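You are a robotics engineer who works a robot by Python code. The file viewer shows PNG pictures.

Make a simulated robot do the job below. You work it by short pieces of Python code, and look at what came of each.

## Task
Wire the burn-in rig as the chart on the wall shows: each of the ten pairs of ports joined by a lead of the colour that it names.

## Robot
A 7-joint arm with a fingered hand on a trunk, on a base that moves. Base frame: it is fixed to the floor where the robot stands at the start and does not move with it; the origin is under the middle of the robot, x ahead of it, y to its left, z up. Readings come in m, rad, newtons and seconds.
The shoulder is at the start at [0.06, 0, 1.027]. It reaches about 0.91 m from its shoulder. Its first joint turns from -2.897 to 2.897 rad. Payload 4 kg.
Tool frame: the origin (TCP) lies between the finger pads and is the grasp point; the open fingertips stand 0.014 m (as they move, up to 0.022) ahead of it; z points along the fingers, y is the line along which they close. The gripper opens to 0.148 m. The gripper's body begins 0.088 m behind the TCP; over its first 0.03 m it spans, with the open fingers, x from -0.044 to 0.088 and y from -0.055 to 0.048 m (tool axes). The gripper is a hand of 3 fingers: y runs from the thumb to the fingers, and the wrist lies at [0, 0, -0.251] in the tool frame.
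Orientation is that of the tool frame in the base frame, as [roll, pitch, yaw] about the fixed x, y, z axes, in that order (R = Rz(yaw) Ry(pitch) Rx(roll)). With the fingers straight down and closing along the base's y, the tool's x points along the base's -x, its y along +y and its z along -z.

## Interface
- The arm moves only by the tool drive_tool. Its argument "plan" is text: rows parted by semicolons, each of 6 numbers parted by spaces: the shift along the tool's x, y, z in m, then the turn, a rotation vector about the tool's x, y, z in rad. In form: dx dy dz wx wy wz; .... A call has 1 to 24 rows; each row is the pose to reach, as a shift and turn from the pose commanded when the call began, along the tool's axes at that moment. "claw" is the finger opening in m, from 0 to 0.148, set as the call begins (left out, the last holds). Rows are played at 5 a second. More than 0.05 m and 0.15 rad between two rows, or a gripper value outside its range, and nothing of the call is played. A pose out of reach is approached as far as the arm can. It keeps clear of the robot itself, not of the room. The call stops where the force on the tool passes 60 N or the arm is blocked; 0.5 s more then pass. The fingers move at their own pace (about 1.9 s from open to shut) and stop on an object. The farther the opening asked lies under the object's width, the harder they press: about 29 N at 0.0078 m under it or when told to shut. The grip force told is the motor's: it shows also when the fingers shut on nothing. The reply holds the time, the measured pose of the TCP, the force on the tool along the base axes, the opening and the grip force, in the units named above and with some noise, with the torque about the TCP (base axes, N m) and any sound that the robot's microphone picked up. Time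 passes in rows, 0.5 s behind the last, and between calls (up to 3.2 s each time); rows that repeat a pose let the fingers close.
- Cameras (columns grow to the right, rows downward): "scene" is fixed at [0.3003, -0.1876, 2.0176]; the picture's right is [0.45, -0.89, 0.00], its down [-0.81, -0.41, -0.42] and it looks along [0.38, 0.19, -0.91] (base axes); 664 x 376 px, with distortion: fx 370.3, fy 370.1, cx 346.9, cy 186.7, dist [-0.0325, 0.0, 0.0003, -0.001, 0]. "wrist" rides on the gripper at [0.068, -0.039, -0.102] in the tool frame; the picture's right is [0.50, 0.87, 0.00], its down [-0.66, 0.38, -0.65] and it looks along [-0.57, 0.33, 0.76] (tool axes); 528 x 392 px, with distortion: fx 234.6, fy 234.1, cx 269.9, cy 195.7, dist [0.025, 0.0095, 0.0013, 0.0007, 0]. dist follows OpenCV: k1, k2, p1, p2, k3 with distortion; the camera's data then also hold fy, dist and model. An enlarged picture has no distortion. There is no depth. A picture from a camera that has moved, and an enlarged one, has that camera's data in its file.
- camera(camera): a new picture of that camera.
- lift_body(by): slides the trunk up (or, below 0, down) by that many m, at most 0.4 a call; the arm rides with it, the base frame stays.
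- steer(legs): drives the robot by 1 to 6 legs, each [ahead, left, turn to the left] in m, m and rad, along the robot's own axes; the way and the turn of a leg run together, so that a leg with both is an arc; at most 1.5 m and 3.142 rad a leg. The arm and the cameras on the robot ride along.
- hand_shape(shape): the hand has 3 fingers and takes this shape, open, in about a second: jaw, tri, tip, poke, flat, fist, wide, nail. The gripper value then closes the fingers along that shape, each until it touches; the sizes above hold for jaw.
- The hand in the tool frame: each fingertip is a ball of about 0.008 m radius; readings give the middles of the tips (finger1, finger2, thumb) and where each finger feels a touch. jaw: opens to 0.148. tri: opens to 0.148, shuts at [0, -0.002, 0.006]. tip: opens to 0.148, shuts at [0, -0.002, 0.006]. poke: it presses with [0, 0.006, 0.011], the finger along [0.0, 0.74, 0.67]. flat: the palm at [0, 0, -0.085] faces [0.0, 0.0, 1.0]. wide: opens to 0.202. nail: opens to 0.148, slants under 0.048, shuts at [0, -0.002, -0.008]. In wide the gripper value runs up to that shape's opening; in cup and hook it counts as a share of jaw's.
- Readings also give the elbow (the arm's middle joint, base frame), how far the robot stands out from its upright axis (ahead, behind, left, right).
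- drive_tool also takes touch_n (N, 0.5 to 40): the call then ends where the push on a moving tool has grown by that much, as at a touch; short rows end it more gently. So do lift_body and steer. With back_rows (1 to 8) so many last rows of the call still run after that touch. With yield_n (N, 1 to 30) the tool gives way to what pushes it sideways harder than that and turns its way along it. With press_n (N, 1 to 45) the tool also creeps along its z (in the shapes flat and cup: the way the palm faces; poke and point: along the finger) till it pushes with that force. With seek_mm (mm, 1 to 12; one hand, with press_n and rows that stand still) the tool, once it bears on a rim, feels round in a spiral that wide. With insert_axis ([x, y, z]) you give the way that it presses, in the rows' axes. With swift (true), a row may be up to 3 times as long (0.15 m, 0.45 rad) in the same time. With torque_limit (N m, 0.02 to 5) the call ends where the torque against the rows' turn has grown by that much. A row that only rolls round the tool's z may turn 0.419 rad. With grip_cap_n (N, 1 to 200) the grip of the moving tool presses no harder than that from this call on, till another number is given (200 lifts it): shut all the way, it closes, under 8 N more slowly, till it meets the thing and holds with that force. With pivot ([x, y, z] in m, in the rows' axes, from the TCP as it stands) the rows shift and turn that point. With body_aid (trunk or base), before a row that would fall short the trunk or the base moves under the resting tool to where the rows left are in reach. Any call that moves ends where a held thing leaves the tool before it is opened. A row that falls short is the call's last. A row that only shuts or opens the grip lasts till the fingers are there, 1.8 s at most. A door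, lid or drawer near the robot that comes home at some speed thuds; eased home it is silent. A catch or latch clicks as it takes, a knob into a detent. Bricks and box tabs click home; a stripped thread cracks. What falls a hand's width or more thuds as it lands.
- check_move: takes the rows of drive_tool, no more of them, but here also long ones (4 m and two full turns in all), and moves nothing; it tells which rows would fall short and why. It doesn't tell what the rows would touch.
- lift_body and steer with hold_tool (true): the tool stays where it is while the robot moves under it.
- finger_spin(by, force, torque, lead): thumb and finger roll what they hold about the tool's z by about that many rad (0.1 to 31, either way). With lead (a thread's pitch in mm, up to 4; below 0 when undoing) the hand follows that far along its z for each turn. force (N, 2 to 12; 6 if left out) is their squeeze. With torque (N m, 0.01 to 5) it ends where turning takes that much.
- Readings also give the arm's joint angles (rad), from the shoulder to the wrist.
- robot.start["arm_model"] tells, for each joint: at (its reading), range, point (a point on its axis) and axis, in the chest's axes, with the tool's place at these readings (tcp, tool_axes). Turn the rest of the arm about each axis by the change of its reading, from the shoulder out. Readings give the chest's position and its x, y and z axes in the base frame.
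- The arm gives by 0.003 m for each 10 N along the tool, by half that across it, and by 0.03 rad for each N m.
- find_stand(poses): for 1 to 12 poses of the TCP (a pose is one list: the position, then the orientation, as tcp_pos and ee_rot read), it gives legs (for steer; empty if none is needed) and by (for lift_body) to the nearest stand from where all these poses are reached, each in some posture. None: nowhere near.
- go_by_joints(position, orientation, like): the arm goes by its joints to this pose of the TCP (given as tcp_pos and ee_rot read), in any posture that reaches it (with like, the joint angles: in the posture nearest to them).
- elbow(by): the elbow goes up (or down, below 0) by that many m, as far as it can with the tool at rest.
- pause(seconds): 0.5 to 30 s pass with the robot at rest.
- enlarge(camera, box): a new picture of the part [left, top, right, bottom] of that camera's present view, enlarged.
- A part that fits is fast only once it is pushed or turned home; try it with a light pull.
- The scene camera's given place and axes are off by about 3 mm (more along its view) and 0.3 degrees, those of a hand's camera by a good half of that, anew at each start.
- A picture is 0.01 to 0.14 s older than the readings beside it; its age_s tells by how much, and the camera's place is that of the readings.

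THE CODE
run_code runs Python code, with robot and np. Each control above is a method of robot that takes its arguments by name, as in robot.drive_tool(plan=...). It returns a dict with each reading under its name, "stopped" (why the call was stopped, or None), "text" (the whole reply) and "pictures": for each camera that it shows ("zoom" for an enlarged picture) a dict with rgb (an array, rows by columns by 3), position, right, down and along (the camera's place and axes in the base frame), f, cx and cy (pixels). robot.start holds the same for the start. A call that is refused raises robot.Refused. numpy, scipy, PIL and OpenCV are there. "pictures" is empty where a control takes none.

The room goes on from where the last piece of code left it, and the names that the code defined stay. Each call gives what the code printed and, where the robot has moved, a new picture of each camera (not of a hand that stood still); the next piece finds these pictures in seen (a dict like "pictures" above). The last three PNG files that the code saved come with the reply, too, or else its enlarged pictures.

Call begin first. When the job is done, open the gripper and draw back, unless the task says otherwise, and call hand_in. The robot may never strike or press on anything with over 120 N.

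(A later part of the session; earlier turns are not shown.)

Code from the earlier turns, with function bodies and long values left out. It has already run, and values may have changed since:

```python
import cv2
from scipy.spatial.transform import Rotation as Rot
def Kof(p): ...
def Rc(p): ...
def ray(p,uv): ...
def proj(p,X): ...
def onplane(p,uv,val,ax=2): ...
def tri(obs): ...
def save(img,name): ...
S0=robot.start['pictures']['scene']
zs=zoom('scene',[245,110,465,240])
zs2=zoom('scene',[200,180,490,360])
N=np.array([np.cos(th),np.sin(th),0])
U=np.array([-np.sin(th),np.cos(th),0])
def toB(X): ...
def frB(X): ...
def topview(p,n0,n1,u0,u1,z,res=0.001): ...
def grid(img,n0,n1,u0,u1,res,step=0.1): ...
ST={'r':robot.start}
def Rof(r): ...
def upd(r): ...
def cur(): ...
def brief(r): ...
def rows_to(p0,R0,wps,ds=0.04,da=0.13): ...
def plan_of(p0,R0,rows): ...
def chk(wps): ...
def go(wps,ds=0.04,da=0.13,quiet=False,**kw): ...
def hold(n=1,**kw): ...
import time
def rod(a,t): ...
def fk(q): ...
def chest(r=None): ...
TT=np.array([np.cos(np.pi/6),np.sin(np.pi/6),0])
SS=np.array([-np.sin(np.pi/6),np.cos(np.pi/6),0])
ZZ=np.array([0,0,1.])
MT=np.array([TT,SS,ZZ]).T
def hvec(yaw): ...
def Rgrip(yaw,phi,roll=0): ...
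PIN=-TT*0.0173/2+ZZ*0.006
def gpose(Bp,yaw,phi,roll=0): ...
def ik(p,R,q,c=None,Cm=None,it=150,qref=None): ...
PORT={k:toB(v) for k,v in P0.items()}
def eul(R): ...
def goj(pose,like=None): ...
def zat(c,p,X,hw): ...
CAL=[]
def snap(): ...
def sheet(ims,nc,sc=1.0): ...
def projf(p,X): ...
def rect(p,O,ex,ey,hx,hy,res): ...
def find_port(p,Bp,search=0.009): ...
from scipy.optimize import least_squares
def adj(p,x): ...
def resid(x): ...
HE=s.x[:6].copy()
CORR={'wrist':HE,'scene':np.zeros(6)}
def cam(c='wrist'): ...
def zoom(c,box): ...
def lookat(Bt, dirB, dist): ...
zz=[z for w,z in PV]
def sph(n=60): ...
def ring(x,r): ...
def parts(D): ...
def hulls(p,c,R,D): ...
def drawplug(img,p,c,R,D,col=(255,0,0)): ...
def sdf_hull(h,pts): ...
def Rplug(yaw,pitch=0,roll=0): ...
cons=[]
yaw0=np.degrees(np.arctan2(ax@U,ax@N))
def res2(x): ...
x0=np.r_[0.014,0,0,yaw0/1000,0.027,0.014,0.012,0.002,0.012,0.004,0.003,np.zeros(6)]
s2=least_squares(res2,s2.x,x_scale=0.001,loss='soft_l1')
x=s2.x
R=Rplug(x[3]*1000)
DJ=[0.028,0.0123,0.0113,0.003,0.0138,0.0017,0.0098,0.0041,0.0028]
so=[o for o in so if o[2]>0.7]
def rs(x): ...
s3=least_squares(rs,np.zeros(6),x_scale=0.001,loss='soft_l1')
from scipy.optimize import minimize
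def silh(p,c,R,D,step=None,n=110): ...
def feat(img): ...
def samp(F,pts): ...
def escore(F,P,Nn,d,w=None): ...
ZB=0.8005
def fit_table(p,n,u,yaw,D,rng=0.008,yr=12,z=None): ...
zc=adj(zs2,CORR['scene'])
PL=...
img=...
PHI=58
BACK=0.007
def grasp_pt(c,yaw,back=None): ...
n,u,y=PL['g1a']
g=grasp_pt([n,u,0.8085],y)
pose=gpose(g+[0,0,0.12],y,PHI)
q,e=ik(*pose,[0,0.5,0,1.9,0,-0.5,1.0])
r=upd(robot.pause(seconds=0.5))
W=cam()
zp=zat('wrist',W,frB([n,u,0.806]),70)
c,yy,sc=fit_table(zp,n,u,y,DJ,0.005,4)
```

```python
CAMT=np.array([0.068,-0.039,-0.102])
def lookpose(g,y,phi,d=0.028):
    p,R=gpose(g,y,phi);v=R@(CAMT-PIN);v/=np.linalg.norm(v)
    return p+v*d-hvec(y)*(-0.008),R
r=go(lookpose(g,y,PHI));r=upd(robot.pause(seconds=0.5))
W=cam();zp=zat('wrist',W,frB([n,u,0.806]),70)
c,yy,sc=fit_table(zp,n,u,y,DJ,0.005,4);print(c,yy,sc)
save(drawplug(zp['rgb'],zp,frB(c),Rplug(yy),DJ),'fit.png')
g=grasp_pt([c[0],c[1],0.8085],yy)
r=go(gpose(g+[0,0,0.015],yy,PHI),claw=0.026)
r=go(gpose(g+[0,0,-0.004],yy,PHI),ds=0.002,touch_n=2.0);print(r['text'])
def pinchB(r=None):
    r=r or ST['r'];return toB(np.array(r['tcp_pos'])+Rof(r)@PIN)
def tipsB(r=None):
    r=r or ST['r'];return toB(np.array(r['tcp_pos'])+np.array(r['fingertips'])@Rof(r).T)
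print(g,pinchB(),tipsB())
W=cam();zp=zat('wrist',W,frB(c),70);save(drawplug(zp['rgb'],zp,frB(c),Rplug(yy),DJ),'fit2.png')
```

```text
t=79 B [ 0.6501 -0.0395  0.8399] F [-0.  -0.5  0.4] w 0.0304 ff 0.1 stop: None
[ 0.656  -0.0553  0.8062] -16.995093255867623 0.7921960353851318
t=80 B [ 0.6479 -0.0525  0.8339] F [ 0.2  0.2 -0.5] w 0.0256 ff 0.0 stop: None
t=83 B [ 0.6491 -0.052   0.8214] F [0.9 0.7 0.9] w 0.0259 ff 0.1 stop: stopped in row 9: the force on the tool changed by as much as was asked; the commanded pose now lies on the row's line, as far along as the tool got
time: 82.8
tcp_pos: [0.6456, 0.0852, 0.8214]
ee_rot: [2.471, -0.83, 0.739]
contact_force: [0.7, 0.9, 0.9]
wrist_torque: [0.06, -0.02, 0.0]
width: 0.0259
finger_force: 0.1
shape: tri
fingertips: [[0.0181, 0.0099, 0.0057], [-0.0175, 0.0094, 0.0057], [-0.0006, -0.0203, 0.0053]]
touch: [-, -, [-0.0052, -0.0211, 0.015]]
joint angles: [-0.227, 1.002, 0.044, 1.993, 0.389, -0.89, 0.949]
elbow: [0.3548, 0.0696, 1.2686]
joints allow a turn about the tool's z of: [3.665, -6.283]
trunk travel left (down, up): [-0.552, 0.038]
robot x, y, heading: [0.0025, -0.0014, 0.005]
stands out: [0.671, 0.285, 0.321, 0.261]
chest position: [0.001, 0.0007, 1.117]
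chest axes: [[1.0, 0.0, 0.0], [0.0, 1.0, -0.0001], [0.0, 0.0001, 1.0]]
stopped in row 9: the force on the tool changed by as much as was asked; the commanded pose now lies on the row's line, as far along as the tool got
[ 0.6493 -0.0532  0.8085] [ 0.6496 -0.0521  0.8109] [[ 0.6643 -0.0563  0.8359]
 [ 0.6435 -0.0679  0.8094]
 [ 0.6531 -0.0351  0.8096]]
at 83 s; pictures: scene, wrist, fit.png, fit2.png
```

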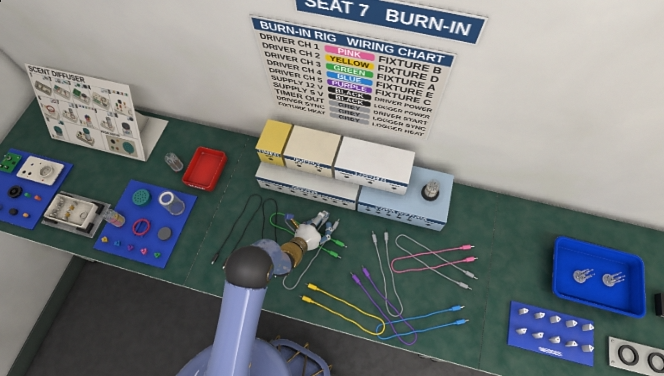

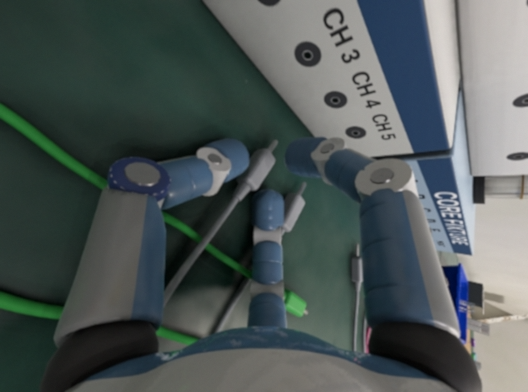

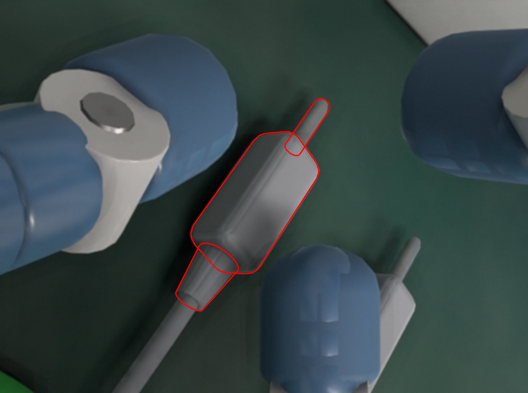

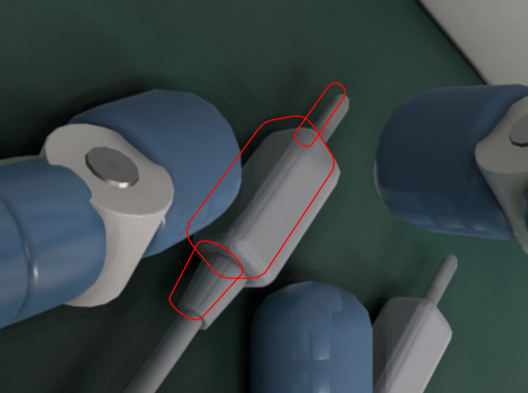

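```python
for i in range(3):
    r=upd(robot.pause(seconds=0.5));W=cam();zp=zat('wrist',W,frB(c),70)
    c2,y2,sc=fit_table(zp,c[0],c[1],yy,DJ,0.003,0);print(c2,y2,sc,pinchB(),r.get('touch'),r['mean force'])
r=hold(1,claw=0.0,grip_cap_n=15);print(r['text'])
r=hold(3);print(r['text'],tipsB())
W=cam();zp=zat('wrist',W,frB(c),70);save(drawplug(zp['rgb'],zp,frB(c2),Rplug(y2),DJ),'fit2.png')
```

```text
[ 0.6553 -0.0572  0.8062] -17.601678477527763 0.7672246694564819 [ 0.6494 -0.0522  0.8112] [None, None, [-0.0047, -0.022, 0.0148]] [-0.56, 0.22, 1.32]
[ 0.6552 -0.0572  0.8062] -17.655836273365626 0.7737581133842468 [ 0.6497 -0.0524  0.8111] [None, None, [-0.0044, -0.0232, 0.0151]] [0.32, -0.22, 1.39]
[ 0.6553 -0.0573  0.8062] -17.67771284760719 0.7706629633903503 [ 0.6494 -0.0521  0.8112] [None, None, [-0.0046, -0.0227, 0.0147]] [0.1, -0.42, 1.52]
time: 85.4
tcp_pos: [0.6455, 0.0851, 0.8215]
ee_rot: [2.47, -0.829, 0.742]
contact_force: [0.6, -0.3, 0.1]
mean force: [-0.09, 0.31, 0.6]
wrist_torque: [-0.02, 0.04, 0.0]
width: 0.0103
finger_force: 0.1
shape: tri
fingertips: [[0.0082, 0.0045, 0.007], [-0.0152, 0.0091, 0.0056], [0.0, -0.0144, 0.0059]]
touch: [-, [-0.0099, 0.0032, 0.0064], [-0.0046, -0.0077, 0.0052]]
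joint angles: [-0.229, 1.002, 0.044, 1.993, 0.391, -0.89, 0.949]
elbow: [0.3559, 0.0706, 1.2678]
joints allow a turn about the tool's z of: [3.665, -6.283]
trunk travel left (down, up): [-0.552, 0.038]
robot x, y, heading: [0.0025, -0.0014, 0.005]
stands out: [0.665, 0.285, 0.321, 0.261]
chest position: [0.0011, 0.0007, 1.1171]
chest axes: [[1.0, 0.0, -0.0001], [0.0, 1.0, -0.0001], [0.0001, 0.0001, 1.0]]
time: 86.5
tcp_pos: [0.6454, 0.0852, 0.8214]
ee_rot: [2.47, -0.829, 0.742]
contact_force: [0.0, 0.4, -0.1]
mean force: [0.06, 0.12, -0.21]
wrist_torque: [0.0, -0.04, 0.01]
width: 0.0094
finger_force: 10.2
shape: tri
fingertips: [[0.0015, -0.0008, 0.0018], [-0.0113, 0.0079, 0.005], [-0.0001, -0.0116, 0.0051]]
touch: [[-0.0035, -0.0017, 0.0054], [-0.0089, 0.0039, 0.0041], [-0.0034, -0.0072, 0.0058]]
joint angles: [-0.229, 1.002, 0.044, 1.993, 0.391, -0.89, 0.949]
elbow: [0.3559, 0.0706, 1.2678]
joints allow a turn about the tool's z of: [3.665, -6.283]
trunk travel left (down, up): [-0.552, 0.038]
robot x, y, heading: [0.0025, -0.0014, 0.005]
stands out: [0.66, 0.285, 0.321, 0.261]
chest position: [0.0011, 0.0007, 1.1171]
chest axes: [[1.0, 0.0, -0.0001], [0.0, 1.0, -0.0001], [0.0001, 0.0001, 1.0]] [[ 0.6513 -0.0512  0.8212]
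 [ 0.6464 -0.0642  0.8137]
 [ 0.653  -0.0427  0.8138]]
at 87 s; pictures: scene, wrist, fit2.png
```

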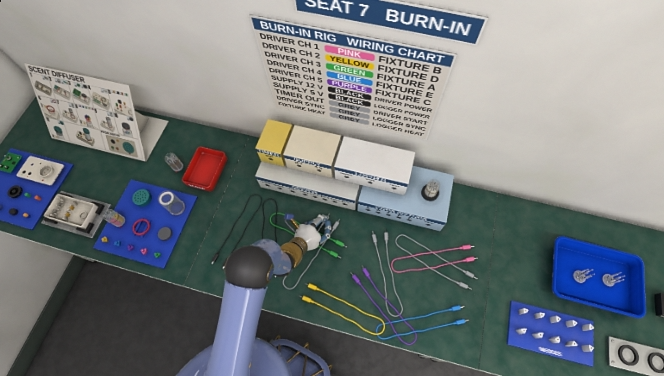

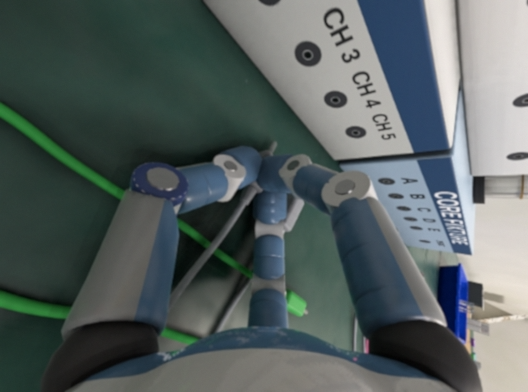

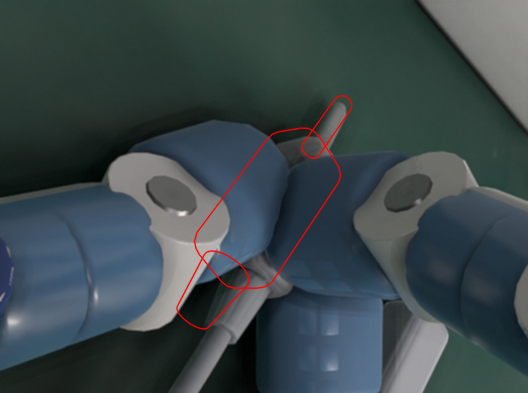

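```python
p,R=cur()
r=go((p+[0,0,0.03],R),ds=0.006);r=upd(robot.pause(seconds=1));print(r['text'])
W=cam();zp=zat('wrist',W,cur()[0],60)
S=cam('scene');zq=zat('scene',S,cur()[0],55)
```

```text
t=88 B [ 0.6485 -0.0519  0.8491] F [ 1.1 -1.3  0.7] w 0.0094 ff 10.4 stop: None
time: 89.2
tcp_pos: [0.6449, 0.0837, 0.8504]
ee_rot: [2.47, -0.831, 0.744]
contact_force: [0.7, -0.1, -0.1]
mean force: [-0.13, 0.08, 0.08]
wrist_torque: [0.01, -0.02, -0.02]
width: 0.0088
finger_force: 10.8
shape: tri
fingertips: [[0.0, 0.0, 0.0022], [-0.0126, 0.0078, 0.0047], [-0.0001, -0.0116, 0.0051]]
touch: [[-0.003, -0.0028, 0.0062], [-0.0098, 0.002, 0.0055], [-0.002, -0.0084, 0.0044]]
joint angles: [-0.23, 0.915, 0.042, 2.037, 0.408, -0.848, 0.929]
elbow: [0.3398, 0.069, 1.2938]
trunk travel left (down, up): [-0.552, 0.038]
robot x, y, heading: [0.0025, -0.0014, 0.005]
stands out: [0.66, 0.285, 0.321, 0.261]
chest position: [0.0011, 0.0007, 1.1171]
chest axes: [[1.0, 0.0, -0.0001], [0.0, 1.0, -0.0001], [0.0001, 0.0001, 1.0]]
at 89 s; pictures: scene, wrist, 155_zoom.png, 157_zoom.png
```

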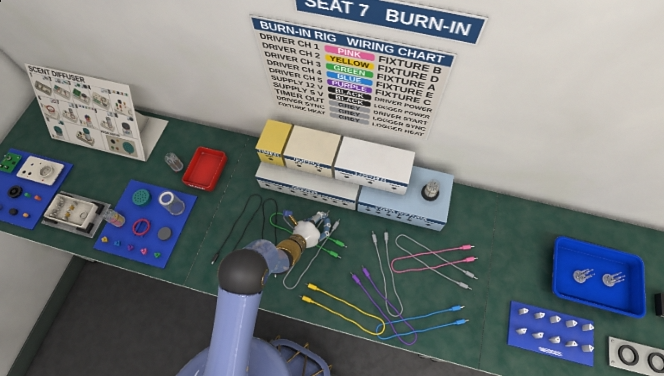

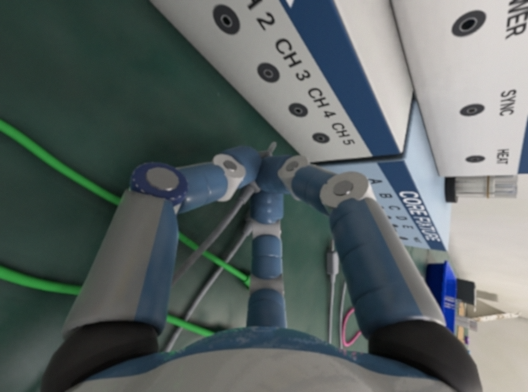

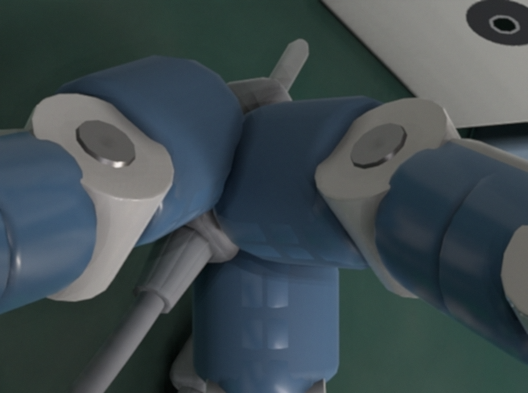

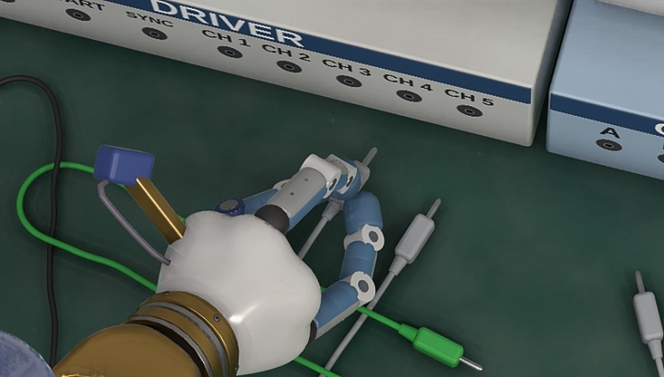

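```python
tipX,e1=tri([(zp,(301,41)),(zq,(376,148))]);tailX,e2=tri([(zp,(152,303)),(zq,(328,213))])
d=toB(tipX-tailX);print(toB(tipX),e1,toB(tailX),e2,np.linalg.norm(d),'yaw',np.degrees(np.arctan2(d[1],d[0])),'pitch',np.degrees(np.arcsin(d[2]/np.linalg.norm(d))))
print(pinchB(),tipsB())
def held_pts(p,c,R,D):
    P,Nn,ID=silh(p,c,R,D)
    k=ID>0
    return P[k],Nn[k],ID[k]
def fit_held(pics,tipB,yaw,pitch,D,prior=None,stages=((0.6,0.8),(0.3,0.5),(0.12,0.3))):
    off=D[0]/2+D[4]
    Fs=[feat(p['rgb']) for p in pics];mm=[p['f']/((frB(tipB)-p['position'])@p['along'])*0.001 for p in pics]
    x=np.r_[np.array(tipB)*1e3,yaw/1.5,pitch/1.5];x0=x.copy()
    for sg,dd in stages:
        Fb=[cv2.GaussianBlur(F,(0,0),max(sg*m,0.6)) for F,m in zip(Fs,mm)]
        def f(x,det=False):
            R=Rplug(x[3]*1.5,x[4]*1.5);c=frB(x[:3]/1e3)-R[:,0]*off;s=[]
            for p,F,m in zip(pics,Fb,mm):
                P,Nn,ID=held_pts(p,c,R,D)
                for j,w in ((1,1.0),(2,0.6)):
                    s.append(w*escore(F,P[ID==j],Nn[ID==j],max(dd*m,1.0)) if (ID==j).any() else 0)
            if det: return s
            return -sum(s)+(0 if prior is None else prior*np.sum((x-x0)**2))
        o=minimize(f,x,method='Nelder-Mead',options=dict(initial_simplex=np.vstack([x,x+np.eye(5)*max(sg,0.3)]),xatol=0.02,fatol=1e-4,maxfev=500));x=o.x
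    return x[:3]/1e3,x[3]*1.5,x[4]*1.5,np.round(f(x,True),2)
def showheld(pics,tipB,yaw,pitch,D,name='held.png',marks=[]):
    R=Rplug(yaw,pitch);c=frB(tipB)-R[:,0]*(D[0]/2+D[4]);ims=[]
    for p in pics:
        uv=projf(p,c+R[:,0]*0.005);m=p['f']/((c-p['position'])@p['along'])*0.001;sc=7.5/m
        M=np.array([[sc,0,260-sc*uv[0]],[0,sc,260-sc*uv[1]]]);im=cv2.warpAffine(np.ascontiguousarray(p['rgb']),M,(520,520),flags=cv2.INTER_CUBIC)
        im=(255*(im/255.)**0.75).astype(np.uint8)
        P,Nn,ID=silh(p,c,R,D,n=70)
        for q in P*sc+M[:,2]: cv2.circle(im,(int(q[0]*16),int(q[1]*16)),12,(255,0,0),-1,cv2.LINE_AA,4)
        for b in marks:
            q=projf(p,frB(b))*sc+M[:,2];cv2.drawMarker(im,(int(round(q[0])),int(round(q[1]))),(255,255,0),cv2.MARKER_CROSS,9,1)
        ims.append(im)
    save(np.hstack(ims),name)
t0=time.time()
res=fit_held([zp,zq],toB(tipX),np.degrees(np.arctan2(d[1],d[0])),np.degrees(np.arcsin(d[2]/np.linalg.norm(d))),DJ);print(res,time.time()-t0)
showheld([zp,zq],*res[:3],DJ)
```

```text
[ 0.6829 -0.0666  0.833 ] [0.00012692528410655556, 0.00012692528410667428] [ 0.6345 -0.0522  0.8387] [0.0018847480212047065, 0.001884748021204604] 0.05086482859416365 yaw -16.61145172782836 pitch -6.434924615458229
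[ 0.6486 -0.0534  0.8399] [[ 0.6499 -0.0539  0.8492]
 [ 0.6446 -0.0659  0.8419]
 [ 0.6522 -0.0441  0.8428]]
(array([ 0.6827, -0.0664,  0.8337]), np.float64(-16.968555331150625), np.float64(-5.853227402624725), array([0.8 , 0.39, 0.72, 0.51], dtype=float32)) 2.347053289413452
at 89 s; pictures: held.png
```

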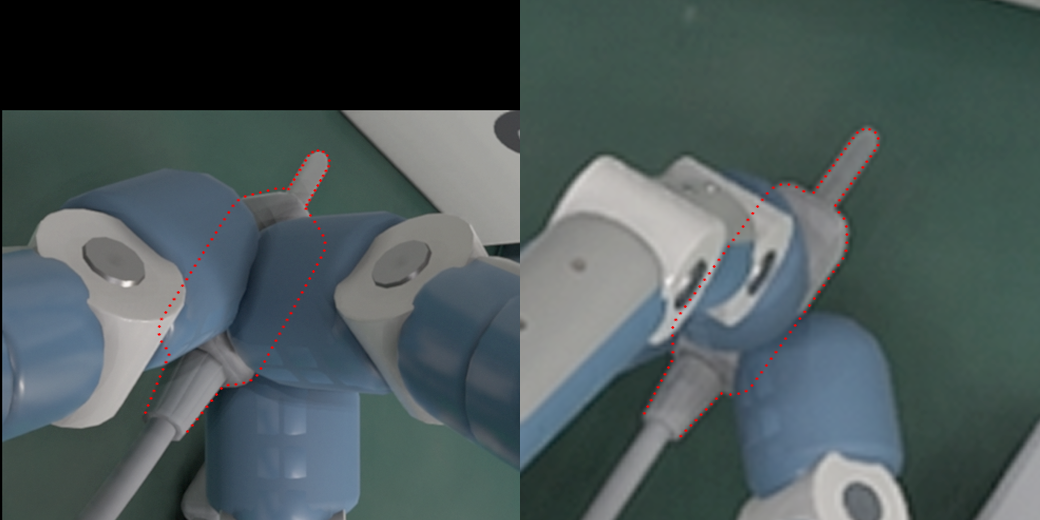

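```python
HELD={}
def set_held(tipB,yaw,pitch,D,shift=np.zeros(3)):
    p,R=cur();HELD['tip']=R.T@(frB(tipB)-shift-p);HELD['ax']=R.T@Rplug(yaw,pitch)[:,0];HELD['D']=D
    print('held: tip(t,s,z)',MT.T@HELD['tip']*1e3,'ax',MT.T@HELD['ax'],'phi %.1f'%np.degrees(np.arctan2(HELD['ax']@ZZ,HELD['ax']@TT)))
def held_now():
    p,R=cur();a=toB(R@HELD['ax']);return toB(p+R@HELD['tip']),np.degrees(np.arctan2(a[1],a[0])),np.degrees(np.arcsin(a[2]))
def tippose(tipB,yaw=0,pitch=0,roll=0):
    a=HELD['ax'];s_=SS-a*(SS@a);s_/=np.linalg.norm(s_)
    Ft=np.array([a,-s_,np.cross(a,-s_)]).T
    R=Rplug(yaw,pitch,roll)@Ft.T
    return frB(np.array(tipB,float))-R@HELD['tip'],R
set_held(*res[:3],DJ)
def portcal(p,name,nb=True):
    # shift the camera so that the ports seen agree with the map
    obs=[]
    for k,b in PORT.items():
        if np.linalg.norm(b-PORT[name])<0.10 and (nb or k==name):
            f=find_port(p,b,0.006)
            if f and f['score']>0.84: obs.append((k,f['uv']))
    if not obs: return p,np.zeros(3),[]
    def rr(x):
        q=dict(p);q['position']=p['position']+x;out=[]
        for k,uv in obs:
            X=frB(PORT[k]);m=p['f']/((X-p['position'])@p['along'])*0.001
            out+=list((projf(q,X)-uv)/m/(0.05 if k==name else 0.5))
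        return np.r_[out,x/0.0015]
    x=least_squares(rr,np.zeros(3),x_scale=0.001).x
    q=dict(p);q['position']=p['position']+x
    return q,x,[k for k,uv in obs]
def measure(name,show=True,fn='held.png'):
    r=upd(robot.pause(seconds=0.5))
    tb,y,pi=held_now();D=HELD['D'];mid=frB(tb)-N*0.008
    W=cam();zp=zat('wrist',W,mid,80)
    zq=zat('scene',adj(S0,CORR['scene']),mid,55)
    zp,xw,kw=portcal(zp,name);zq,xs,ks=portcal(zq,name)
    print('wrist shift',toB(xw)*1e3,kw,'scene shift',toB(xs)*1e3,ks)
    res=fit_held([zp,zq],tb+toB(xw),y,pi,D)
    print('tip-port mm',(res[0]-PORT[name])*1e3,'yaw %.1f pitch %.1f'%res[1:3],res[3],'moved in hand',(res[0]-tb-toB(xw))*1e3)
    if show: showheld([zp,zq],*res[:3],D,fn,[PORT[name]])
    ST['meas']=(res,xw,zp,zq)
    return res,xw
name='START'
tb,y,pi=held_now()
r=go([tippose(tb+[-0.01,0,0.03],y,pi),tippose(PORT[name]+[-0.04,0,0.025]),tippose(PORT[name]+[-0.008,0,0])],ds=0.02,da=0.08)
print(r['joint angles'],r['fingertips'],r.get('touch'))
res,xw=measure(name)
```

```text
held: tip(t,s,z) [ 5.27    2.6698 40.1048] ax [0.4384 0.0038 0.8988] phi 64.0
t=93 B [0.6748 0.1286 0.847 ] F [ 0.1 -0.7 -0.8] w 0.0093 ff 12.6 stop: None
[-0.443, 1.019, 0.133, 1.895, 0.401, -0.934, 0.827] [[0.0, 0.0, 0.0022], [-0.0122, 0.0071, 0.0052], [-0.0001, -0.0116, 0.0051]] [[-0.0026, -0.0036, 0.0063], [-0.0093, 0.0019, 0.005], [-0.0031, -0.0081, 0.0049]]
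wrist shift [0.6587 0.4317 0.5413] ['START'] scene shift [ 0.2736  0.0871 -0.3425] ['DPOWER', 'START', 'DSYNC', 'CH1']
tip-port mm [-9.9949  2.9814  1.3161] yaw 4.7 pitch 1.4 [0.22 0.21 0.33 0.48] moved in hand [-4.6051  1.1124  1.4858]
at 93 s; pictures: scene, wrist, held.png
```

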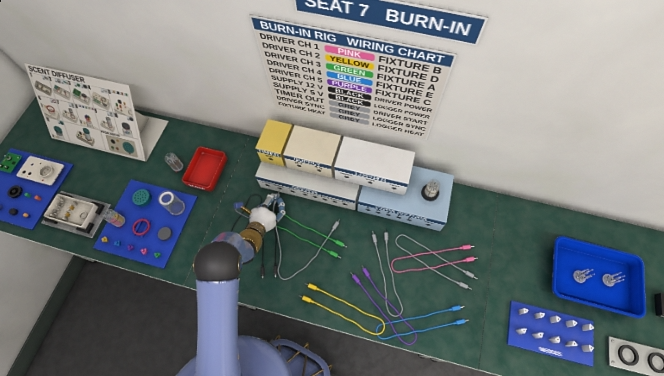

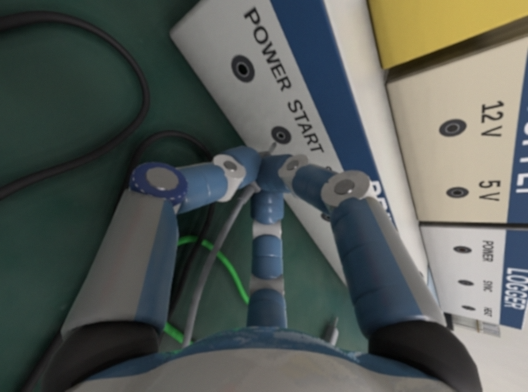

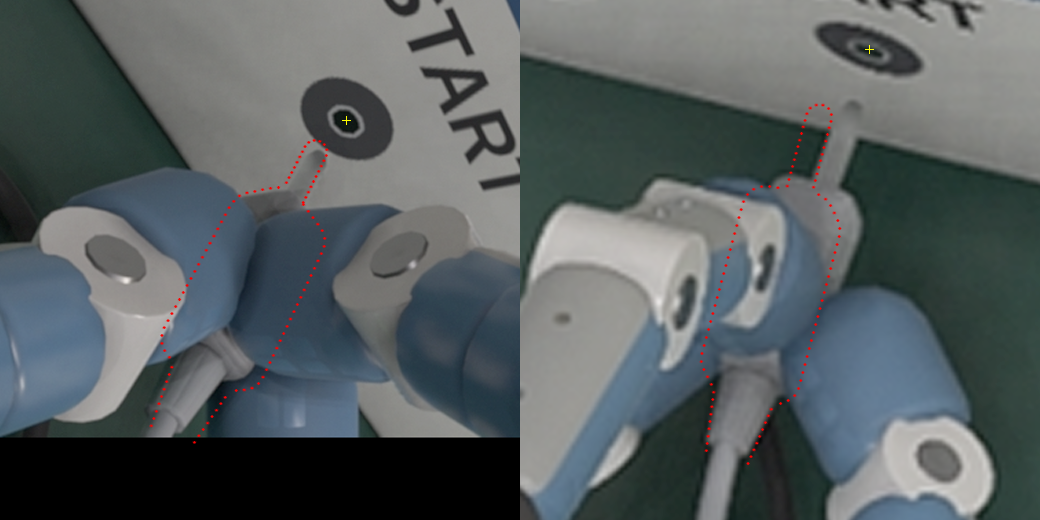

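```python
def shifted(p,x):
    q=dict(p);q['position']=p['position']+x;return q
def portcal(pics,name,rad=0.13,wmain=0.07):
    obs=[]
    for p in pics:
        for k,b in PORT.items():
            if np.linalg.norm(b-PORT[name])<rad and k not in [o[1] for o in obs] and k not in DONE:
                uv=projf(p,frB(b));H,Wd=p['rgb'].shape[:2]
                if not(0<uv[0]<Wd and 0<uv[1]<H): continue
                f=find_port(p,b,0.005)
                if f and f['score']>0.86 and 0.0069<f['rad']<0.0078: obs.append((p,k,f['uv']))
    if not obs: return np.zeros(3),[]
    def rr(x):
        out=[]
        for p,k,uv in obs:
            X=frB(PORT[k]);m=p['f']/((X-p['position'])@p['along'])*0.001
            out+=list((projf(shifted(p,x),X)-uv)/m/(wmain if k==name else 0.4))
        return np.r_[out,x/0.0012]
    return least_squares(rr,np.zeros(3),x_scale=0.001).x,[o[1] for o in obs]
DONE={}
SC=adj(S0,CORR['scene'])
def views(name):
    r=upd(robot.pause(seconds=0.5))
    tb,y,pi=held_now()
    W=cam();zp=zat('wrist',W,frB(tb)-Rplug(y,pi)[:,0]*0.012,90)
    zq=zat('scene',SC,frB((tb+PORT[name])/2),55)
    xw,kw=portcal([zp,W],name);xs,ks=portcal([zq],name)
    print('wrist shift',np.round(toB(xw)*1e3,2),kw,'scene shift',np.round(toB(xs)*1e3,2),ks)
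    ST['v']=(shifted(zp,xw),shifted(zq,xs),xw,W)
    return ST['v'][:3]
def measure(name,fn='held.png',setit=True,prior=None):
    zp,zq,xw=views(name);tb,y,pi=held_now();D=HELD['D']
    res=fit_held([zp,zq],tb+toB(xw),y,pi,D,prior)
    print('tip-port mm',np.round((res[0]-PORT[name])*1e3,2),'yaw %.1f pitch %.1f'%res[1:3],res[3],'moved in hand',np.round((res[0]-tb-toB(xw))*1e3,2))
    showheld([zp,zq],*res[:3],D,fn,[PORT[name]])
    if setit: set_held(*res[:3],D,xw)
    return res
def peek(name,fn='peek.png'):
    zp,zq,xw=views(name);tb,y,pi=held_now();tb=tb+toB(xw)
    print('tip-port mm',np.round((tb-PORT[name])*1e3,2),'yaw %.1f pitch %.1f'%(y,pi))
    if fn: showheld([zp,zq],tb,y,pi,HELD['D'],fn,[PORT[name]])
    return tb-PORT[name],y,pi
def nudge(dB,quiet=True,**kw):
    p,R=cur();return go((p+frB(np.array(dB,float)),R),quiet=quiet,**kw)
r=go(tippose(PORT[name]+[-0.05,0,0]),ds=0.02)
res=measure(name)
r=go(tippose(PORT[name]+[-0.008,0,0]),ds=0.01)
e,y,pi=peek(name)
for i in range(3):
    nudge([0,-e[1],-e[2]]);e,y,pi=peek(name)
```

```text
t=94 B [0.6302 0.1264 0.8474] F [ 0.1 -0.  -0.4] w 0.0096 ff 14.0 stop: None
wrist shift [ 0.69 -1.3  -0.54] ['START', 'DSYNC', '12V', 'DPOWER'] scene shift [ 0.2   0.11 -0.58] ['12V', 'DPOWER', 'START', 'DSYNC', 'CH1', 'CH2']
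tip-port mm [-51.3   -2.06  -1.22] yaw -0.8 pitch -0.3 [0.69 0.45 0.86 0.54] moved in hand [-1.85  0.37 -0.63]
held: tip(t,s,z) [ 3.8916  2.297  38.7207] ax [0.4358 0.0166 0.8999] phi 64.2
t=96 B [0.6737 0.1267 0.8482] F [-0.9 -1.  -0.1] w 0.0095 ff 14.3 stop: None
wrist shift [ 2.14 -0.81  0.44] ['12V', 'DPOWER', 'START'] scene shift [ 0.28  0.16 -0.42] ['12V', 'DPOWER', 'START', 'DSYNC', 'CH1', 'CH2']
tip-port mm [-6.64 -0.67  0.73] yaw -0.5 pitch 0.1
wrist shift [-1.1  -0.52 -0.05] ['START', '12V', 'DPOWER'] scene shift [ 0.28  0.16 -0.43] ['12V', 'DPOWER', 'START', 'DSYNC', 'CH1', 'CH2']
tip-port mm [-8.65  0.08  0.55] yaw -0.5 pitch 0.1
wrist shift [ 0.87  1.34 -0.31] ['START', '12V', 'DPOWER'] scene shift [ 0.28  0.18 -0.43] ['12V', 'DPOWER', 'START', 'DSYNC', 'CH1', 'CH2']
tip-port mm [-6.11  0.79 -0.21] yaw -0.5 pitch 0.1
wrist shift [ 0.85  1.25 -0.3 ] ['START', '12V', 'DPOWER'] scene shift [ 0.27  0.18 -0.42] ['12V', 'DPOWER', 'START', 'DSYNC', 'CH1', 'CH2']
tip-port mm [-6.13  0.7  -0.2 ] yaw -0.5 pitch 0.1
at 100 s; pictures: scene, wrist, held.png, peek.png
```

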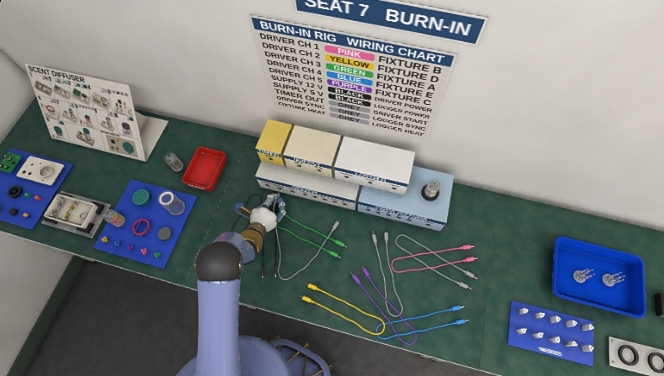

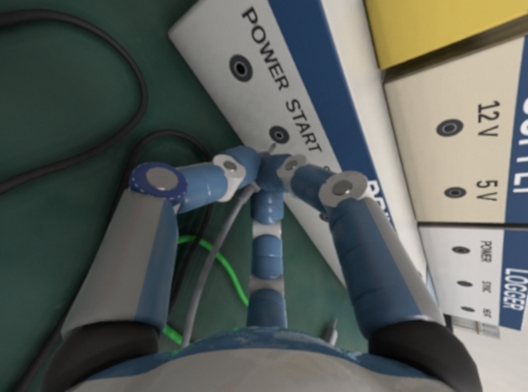

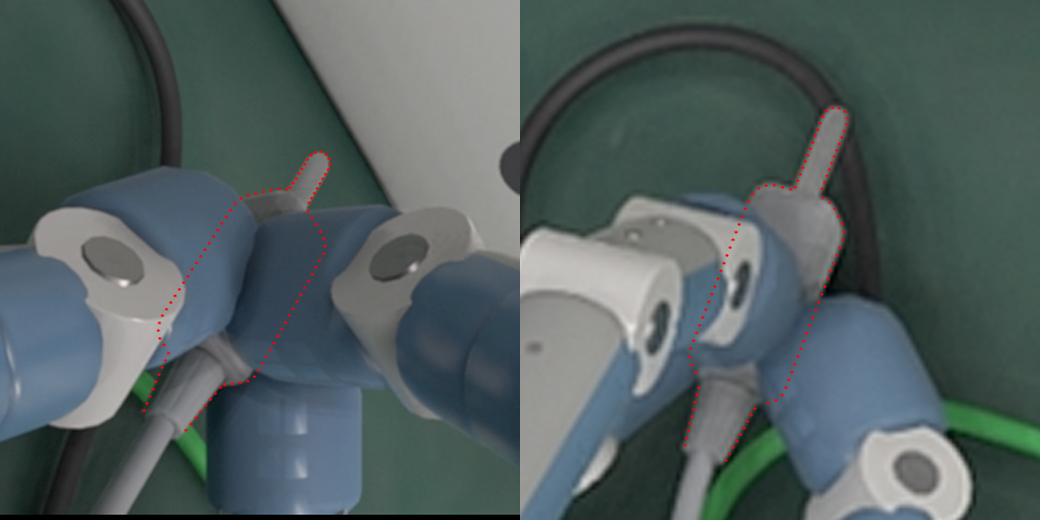

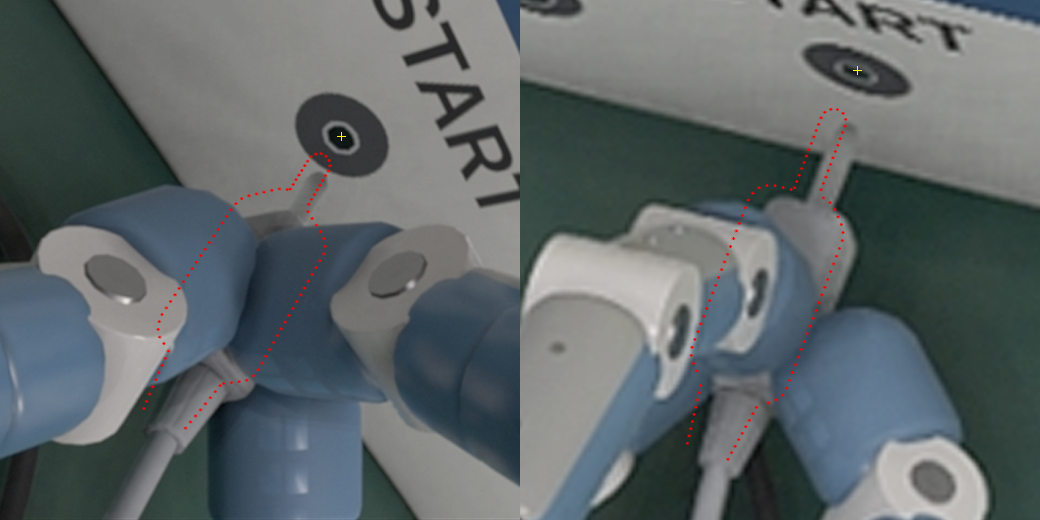

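```python
def camT(W,r):
    R=Rof(r);return R.T@(W['position']-np.array(r['tcp_pos'])),R.T@Rc(W).T
Rref=camT(*CAL[0])[1]
for W,r in CAL:
    a,b=camT(W,r);print(np.round(a*1e3,2),np.round(Rot.from_matrix(b@Rref.T).as_rotvec()*1e3,1))
print()
for i in range(5):
    r=upd(robot.pause(seconds=0.5));W=robot.camera(camera='wrist')['pictures']['wrist']
    a,b=camT(W,r);print(np.round(a*1e3,2),np.round(Rot.from_matrix(b@Rref.T).as_rotvec()*1e3,1),toB(r['tcp_pos']),r['ee_rot'],toB(W['position']))
```

```text
[  67.97  -39.79 -101.38] [0. 0. 0.]
[  68.33  -39.13 -101.41] [2.5 1.6 0.5]
[  66.1   -37.64 -100.08] [ 1.1 -0.1  0.9]
[  69.43  -38.92 -101.38] [ 3.  -2.6 -2.4]
[  67.24  -37.47 -101.04] [4.1 1.2 1.1]
[  66.94  -40.53 -102.56] [1.9 0.6 0.9]
[  67.24  -38.34 -101.44] [ 0.3  2.2 -1. ]
[  66.07  -38.84 -102.08] [ 3.1  0.8 -0.7]
[  66.94  -38.9  -101.07] [ 2.2  0.1 -0.9]
[  65.72  -39.18 -101.8 ] [ 0.1 -0.1  1.7]
[  67.67  -38.3  -100.76] [ 3.3 -0.2 -0.6]
[  68.26  -40.07 -102.83] [3.  2.  0.2]
[  65.51  -39.79 -100.61] [ 1.3 -2.1  0.5]
[  67.21  -38.84 -101.99] [1.9 0.5 0.3]
[  67.38  -38.96 -101.12] [ 2.1 -0.2 -1.3]
[  66.5   -39.64 -100.69] [3.3 0.5 0.9]
[  67.69  -38.94 -100.55] [3.4 0.1 1.9]
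[  67.22  -40.22 -100.74] [ 1.8 -2.3  1.4]

[  65.93  -39.48 -102.68] [2.7 1.4 1.3] [0.6752 0.1262 0.848 ] [2.336, -0.893, 1.147] [0.5984 0.1928 0.9261]
[  65.87  -39.4  -102.7 ] [2.6 1.5 1.3] [0.6752 0.1262 0.848 ] [2.336, -0.893, 1.147] [0.5984 0.1927 0.9261]
[  65.93  -39.48 -102.68] [2.6 1.5 1.3] [0.6752 0.1262 0.848 ] [2.336, -0.893, 1.147] [0.5984 0.1928 0.9261]
[  65.93  -39.48 -102.68] [2.6 1.5 1.3] [0.6752 0.1262 0.848 ] [2.336, -0.893, 1.147] [0.5984 0.1928 0.9261]
[  65.93  -39.48 -102.68] [2.6 1.5 1.3] [0.6752 0.1262 0.848 ] [2.336, -0.893, 1.147] [0.5984 0.1928 0.9261]
at 103 s; pictures: scene, wrist
```

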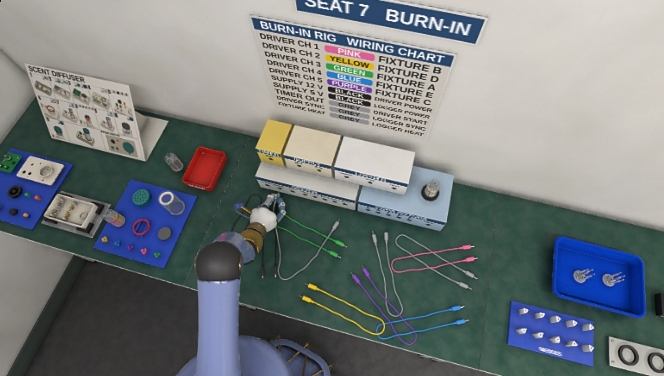

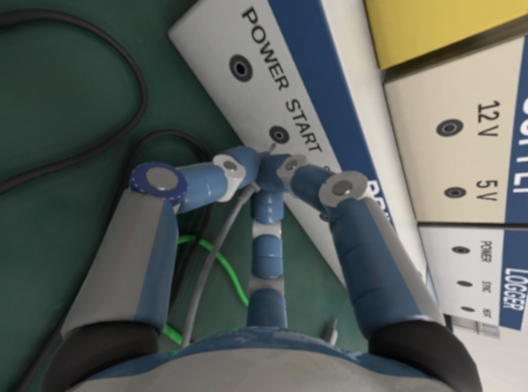

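```python
aa=[camT(W,r) for W,r in CAL]
CP=np.mean([a for a,b in aa],0)+np.mean([b for a,b in aa],0)@HE[:3]
CR=Rot.from_matrix(np.array([b for a,b in aa])).mean().as_matrix()@Rot.from_rotvec(HE[3:]).as_matrix().T
print(CP,CR.T)
def meas(): r=ST['r'];return np.array(r['tcp_pos']),Rof(r)
ST['cmd']=meas()
def cur(): return ST['cmd'][0].copy(),ST['cmd'][1].copy()
def sync(): ST['cmd']=meas()
def go(wps,ds=0.04,da=0.13,quiet=False,**kw):
    p0,R0=cur()
    if isinstance(wps,tuple): wps=[wps]
    rows=rows_to(p0,R0,wps,ds,da)
    while rows:
        part,rows=rows[:24],rows[24:]
        r=upd(robot.drive_tool(plan=plan_of(p0,R0,part),**kw))
        if r['stopped']:
            ST['cmd']=(meas()[0],part[-1][1] if np.linalg.norm(Rot.from_matrix(part[-1][1].T@R0).as_rotvec())<1e-3 else meas()[1]);break
        p0,R0=part[-1];ST['cmd']=(p0,R0)
    if not r['stopped']:
        pm,Rm=meas();e=np.linalg.norm(pm-p0);a=np.linalg.norm(Rot.from_matrix(Rm.T@R0).as_rotvec())
        if e>0.005 or a>0.03: print('!! off the commanded pose by',toB(pm-p0),a)
    if not quiet or r['stopped']: brief(r)
    return r
def goj(pose,like=None):
    p,R=pose
    kw={} if like is None else {'like':[float(x) for x in like]}
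    r=upd(robot.go_by_joints(position=[float(x) for x in p],orientation=eul(R),**kw));brief(r);print(np.array(r['joint angles']))
    ST['cmd']=meas() if r['stopped'] else (np.array(p),np.array(R));return r
def onhand(p):
    q=dict(p);pp,R=cur();q['raw']=p['position'];q['position']=pp+R@CP;q['right'],q['down'],q['along']=(R@CR).T;return q
def cam(c='wrist'):
    p=adj(robot.camera(camera=c)['pictures'][c],CORR[c]);return onhand(p) if c=='wrist' else p
def zoom(c,box):
    p=adj(robot.enlarge(camera=c,box=[int(b) for b in box])['pictures']['zoom'],CORR[c]);return onhand(p) if c=='wrist' else p
nudge([-0.012,0,0])
for d in [[0,0,0],[0,0.0005,0],[0,0.0005,0],[0,0.0005,0],[0,-0.0005,0],[0,-0.001,0],[0,0,0.0005],[0,0,0.0005],[0,0,-0.0005],[0,0,-0.0005],[0.004,0,0],[0.004,0,0],[-0.008,0,0]]:
    nudge(d);r=upd(robot.pause(seconds=0.5));W=cam();zp=zat('wrist',W,frB(PORT[name]),90)
    xw,kw=portcal([zp,W],name)
    print(np.array(d)*1e3,'tcp-cmd',np.round(toB(meas()[0]-cur()[0])*1e3,2),'pic-cmd',np.round(toB(W['raw']-W['position'])*1e3,2),'vision-cmd',np.round(toB(xw)*1e3,2),len(kw))
```

```text
[ 0.0667 -0.0364 -0.1059] [[ 0.5014  0.8652 -0.0012]
 [-0.6556  0.379  -0.6531]
 [-0.5646  0.3282  0.7573]]
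[0. 0. 0.] tcp-cmd [-1.3   1.42 -0.8 ] pic-cmd [-1.61 -0.54 -0.87] vision-cmd [-0.71  0.61 -0.81] 3
[0.  0.5 0. ] tcp-cmd [-1.37  1.04 -0.8 ] pic-cmd [-1.61 -1.04 -0.87] vision-cmd [-0.74  0.15 -0.8 ] 3
[0.  0.5 0. ] tcp-cmd [-2.42 -0.06 -1.1 ] pic-cmd [-1.86  2.09 -1.18] vision-cmd [-0.87  0.68 -1.14] 3
[0.  0.5 0. ] tcp-cmd [-2.42 -0.56 -1.1 ] pic-cmd [-1.86  1.59 -1.18] vision-cmd [-0.89  0.19 -1.13] 3
[ 0.  -0.5  0. ] tcp-cmd [-2.42 -0.06 -1.1 ] pic-cmd [-1.86  2.09 -1.18] vision-cmd [-0.86  0.67 -1.15] 3
[ 0. -1.  0.] tcp-cmd [-2.74  0.91 -0.8 ] pic-cmd [-1.38  0.02 -1.17] vision-cmd [-1.4   0.52 -1.49] 3
[0.  0.  0.5] tcp-cmd [-2.09  0.57 -1.1 ] pic-cmd [-0.94  1.16 -1.07] vision-cmd [-1.28  0.65 -1.32] 3
[0.  0.  0.5] tcp-cmd [-2.09  0.57 -1.6 ] pic-cmd [-0.94  1.16 -1.57] vision-cmd [-1.32  0.65 -1.8 ] 3
[ 0.   0.  -0.5] tcp-cmd [-2.12  0.47 -1.1 ] pic-cmd [-0.94  1.16 -1.07] vision-cmd [-1.29  0.63 -1.32] 3
[ 0.   0.  -0.5] tcp-cmd [-1.98  0.64 -0.9 ] pic-cmd [-0.8   1.33 -0.87] vision-cmd [-1.17  0.75 -1.13] 3
[4. 0. 0.] tcp-cmd [-2.22  0.04 -0.9 ] pic-cmd [-2.93  1.44 -2.27] vision-cmd [-1.27  0.46 -1.51] 3
[4. 0. 0.] tcp-cmd [-2.52  1.09 -0.5 ] pic-cmd [-1.38  0.14 -1.17] vision-cmd [-1.37  0.58 -1.85] 3
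[-8.  0.  0.] tcp-cmd [-0.17  0.46  0.1 ] pic-cmd [-1.39  0.94 -0.27] vision-cmd [-0.93  0.68 -0.88] 3
at 119 s; pictures: scene, wrist, 246_zoom.png, 250_zoom.png, 254_zoom.png
```

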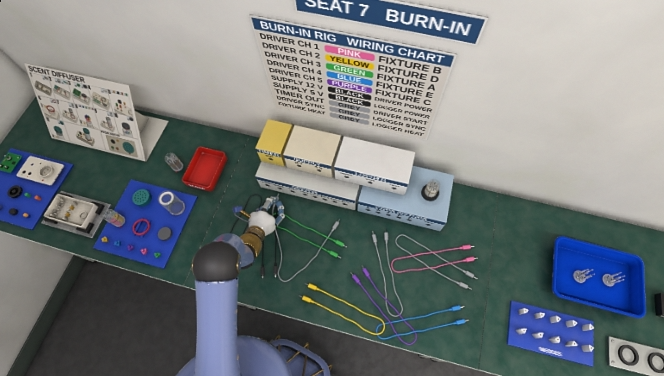

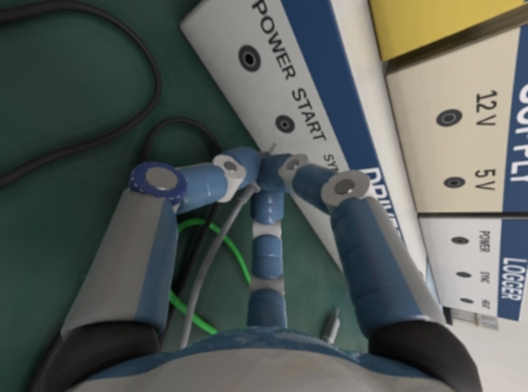

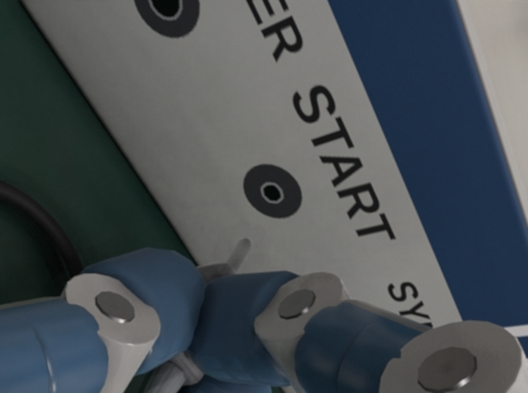

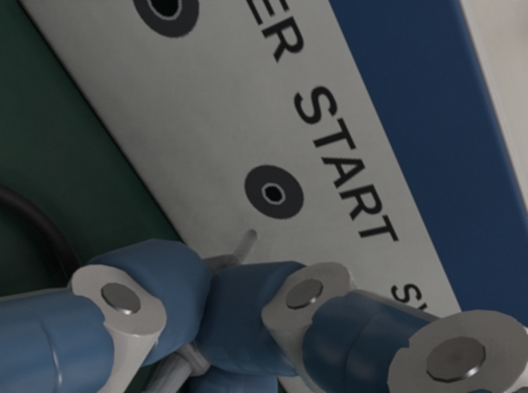

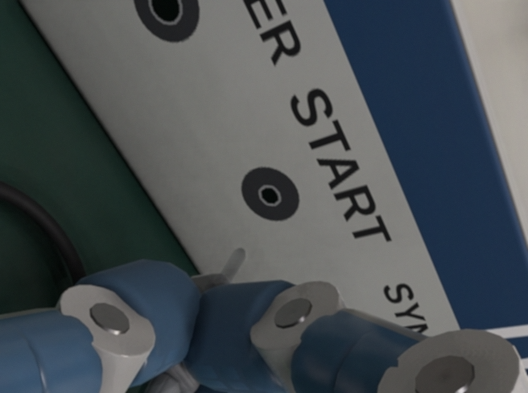

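```python
r=go(tippose(PORT[name]+[-0.05,0,0]),ds=0.02)
res=measure(name)
T=np.mean([upd(robot.pause(seconds=0.5))['touch'] for i in range(4)],0);print('touch tsz',T@MT*1e3)
OFF=np.zeros(3)
r=go(tippose(PORT[name]+[-0.006,0,0]-toB(ST['v'][2])),ds=0.01)
e,y,pi=peek(name)
if np.hypot(e[1],e[2])>0.0004:
    nudge([0,-e[1],-e[2]]);e,y,pi=peek(name)
```

```text
t=120 B [0.6298 0.1271 0.8469] F [-1.3  0.6 -0.3] w 0.01 ff 15.1 stop: None
wrist shift [-1.2   0.76 -0.76] ['START', 'DSYNC', '12V', 'DPOWER'] scene shift [ 0.2   0.11 -0.57] ['12V', 'DPOWER', 'START', 'DSYNC', 'CH1', 'CH2']
tip-port mm [-51.02   2.74  -1.39] yaw 5.1 pitch -0.4 [0.23 0.41 0.42 0.53] moved in hand [ 0.18  1.97 -0.63]
held: tip(t,s,z) [ 3.416   0.3259 39.1892] ax [ 0.4284 -0.073   0.9006] phi 64.6
touch tsz [[-3.8075 -1.2947  6.125 ]
 [-7.0507  6.4379  5.375 ]
 [-6.4597 -4.9885  4.8   ]]
t=124 B [0.6758 0.1268 0.8475] F [-0.3 -0.   0.1] w 0.0088 ff 15.1 stop: None
wrist shift [-0.57  0.87 -1.53] ['START', '12V', 'DPOWER'] scene shift [ 0.28  0.18 -0.43] ['12V', 'DPOWER', 'START', 'DSYNC', 'CH1', 'CH2']
tip-port mm [-5.36  0.11 -0.77] yaw 0.0 pitch 0.0
wrist shift [-0.44  1.07 -1.6 ] ['START', '12V', 'DPOWER'] scene shift [ 0.28  0.18 -0.43] ['12V', 'DPOWER', 'START', 'DSYNC', 'CH1', 'CH2']
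tip-port mm [-5.23  0.19 -0.07] yaw 0.0 pitch 0.0
at 126 s; pictures: scene, wrist, held.png, peek.png
```

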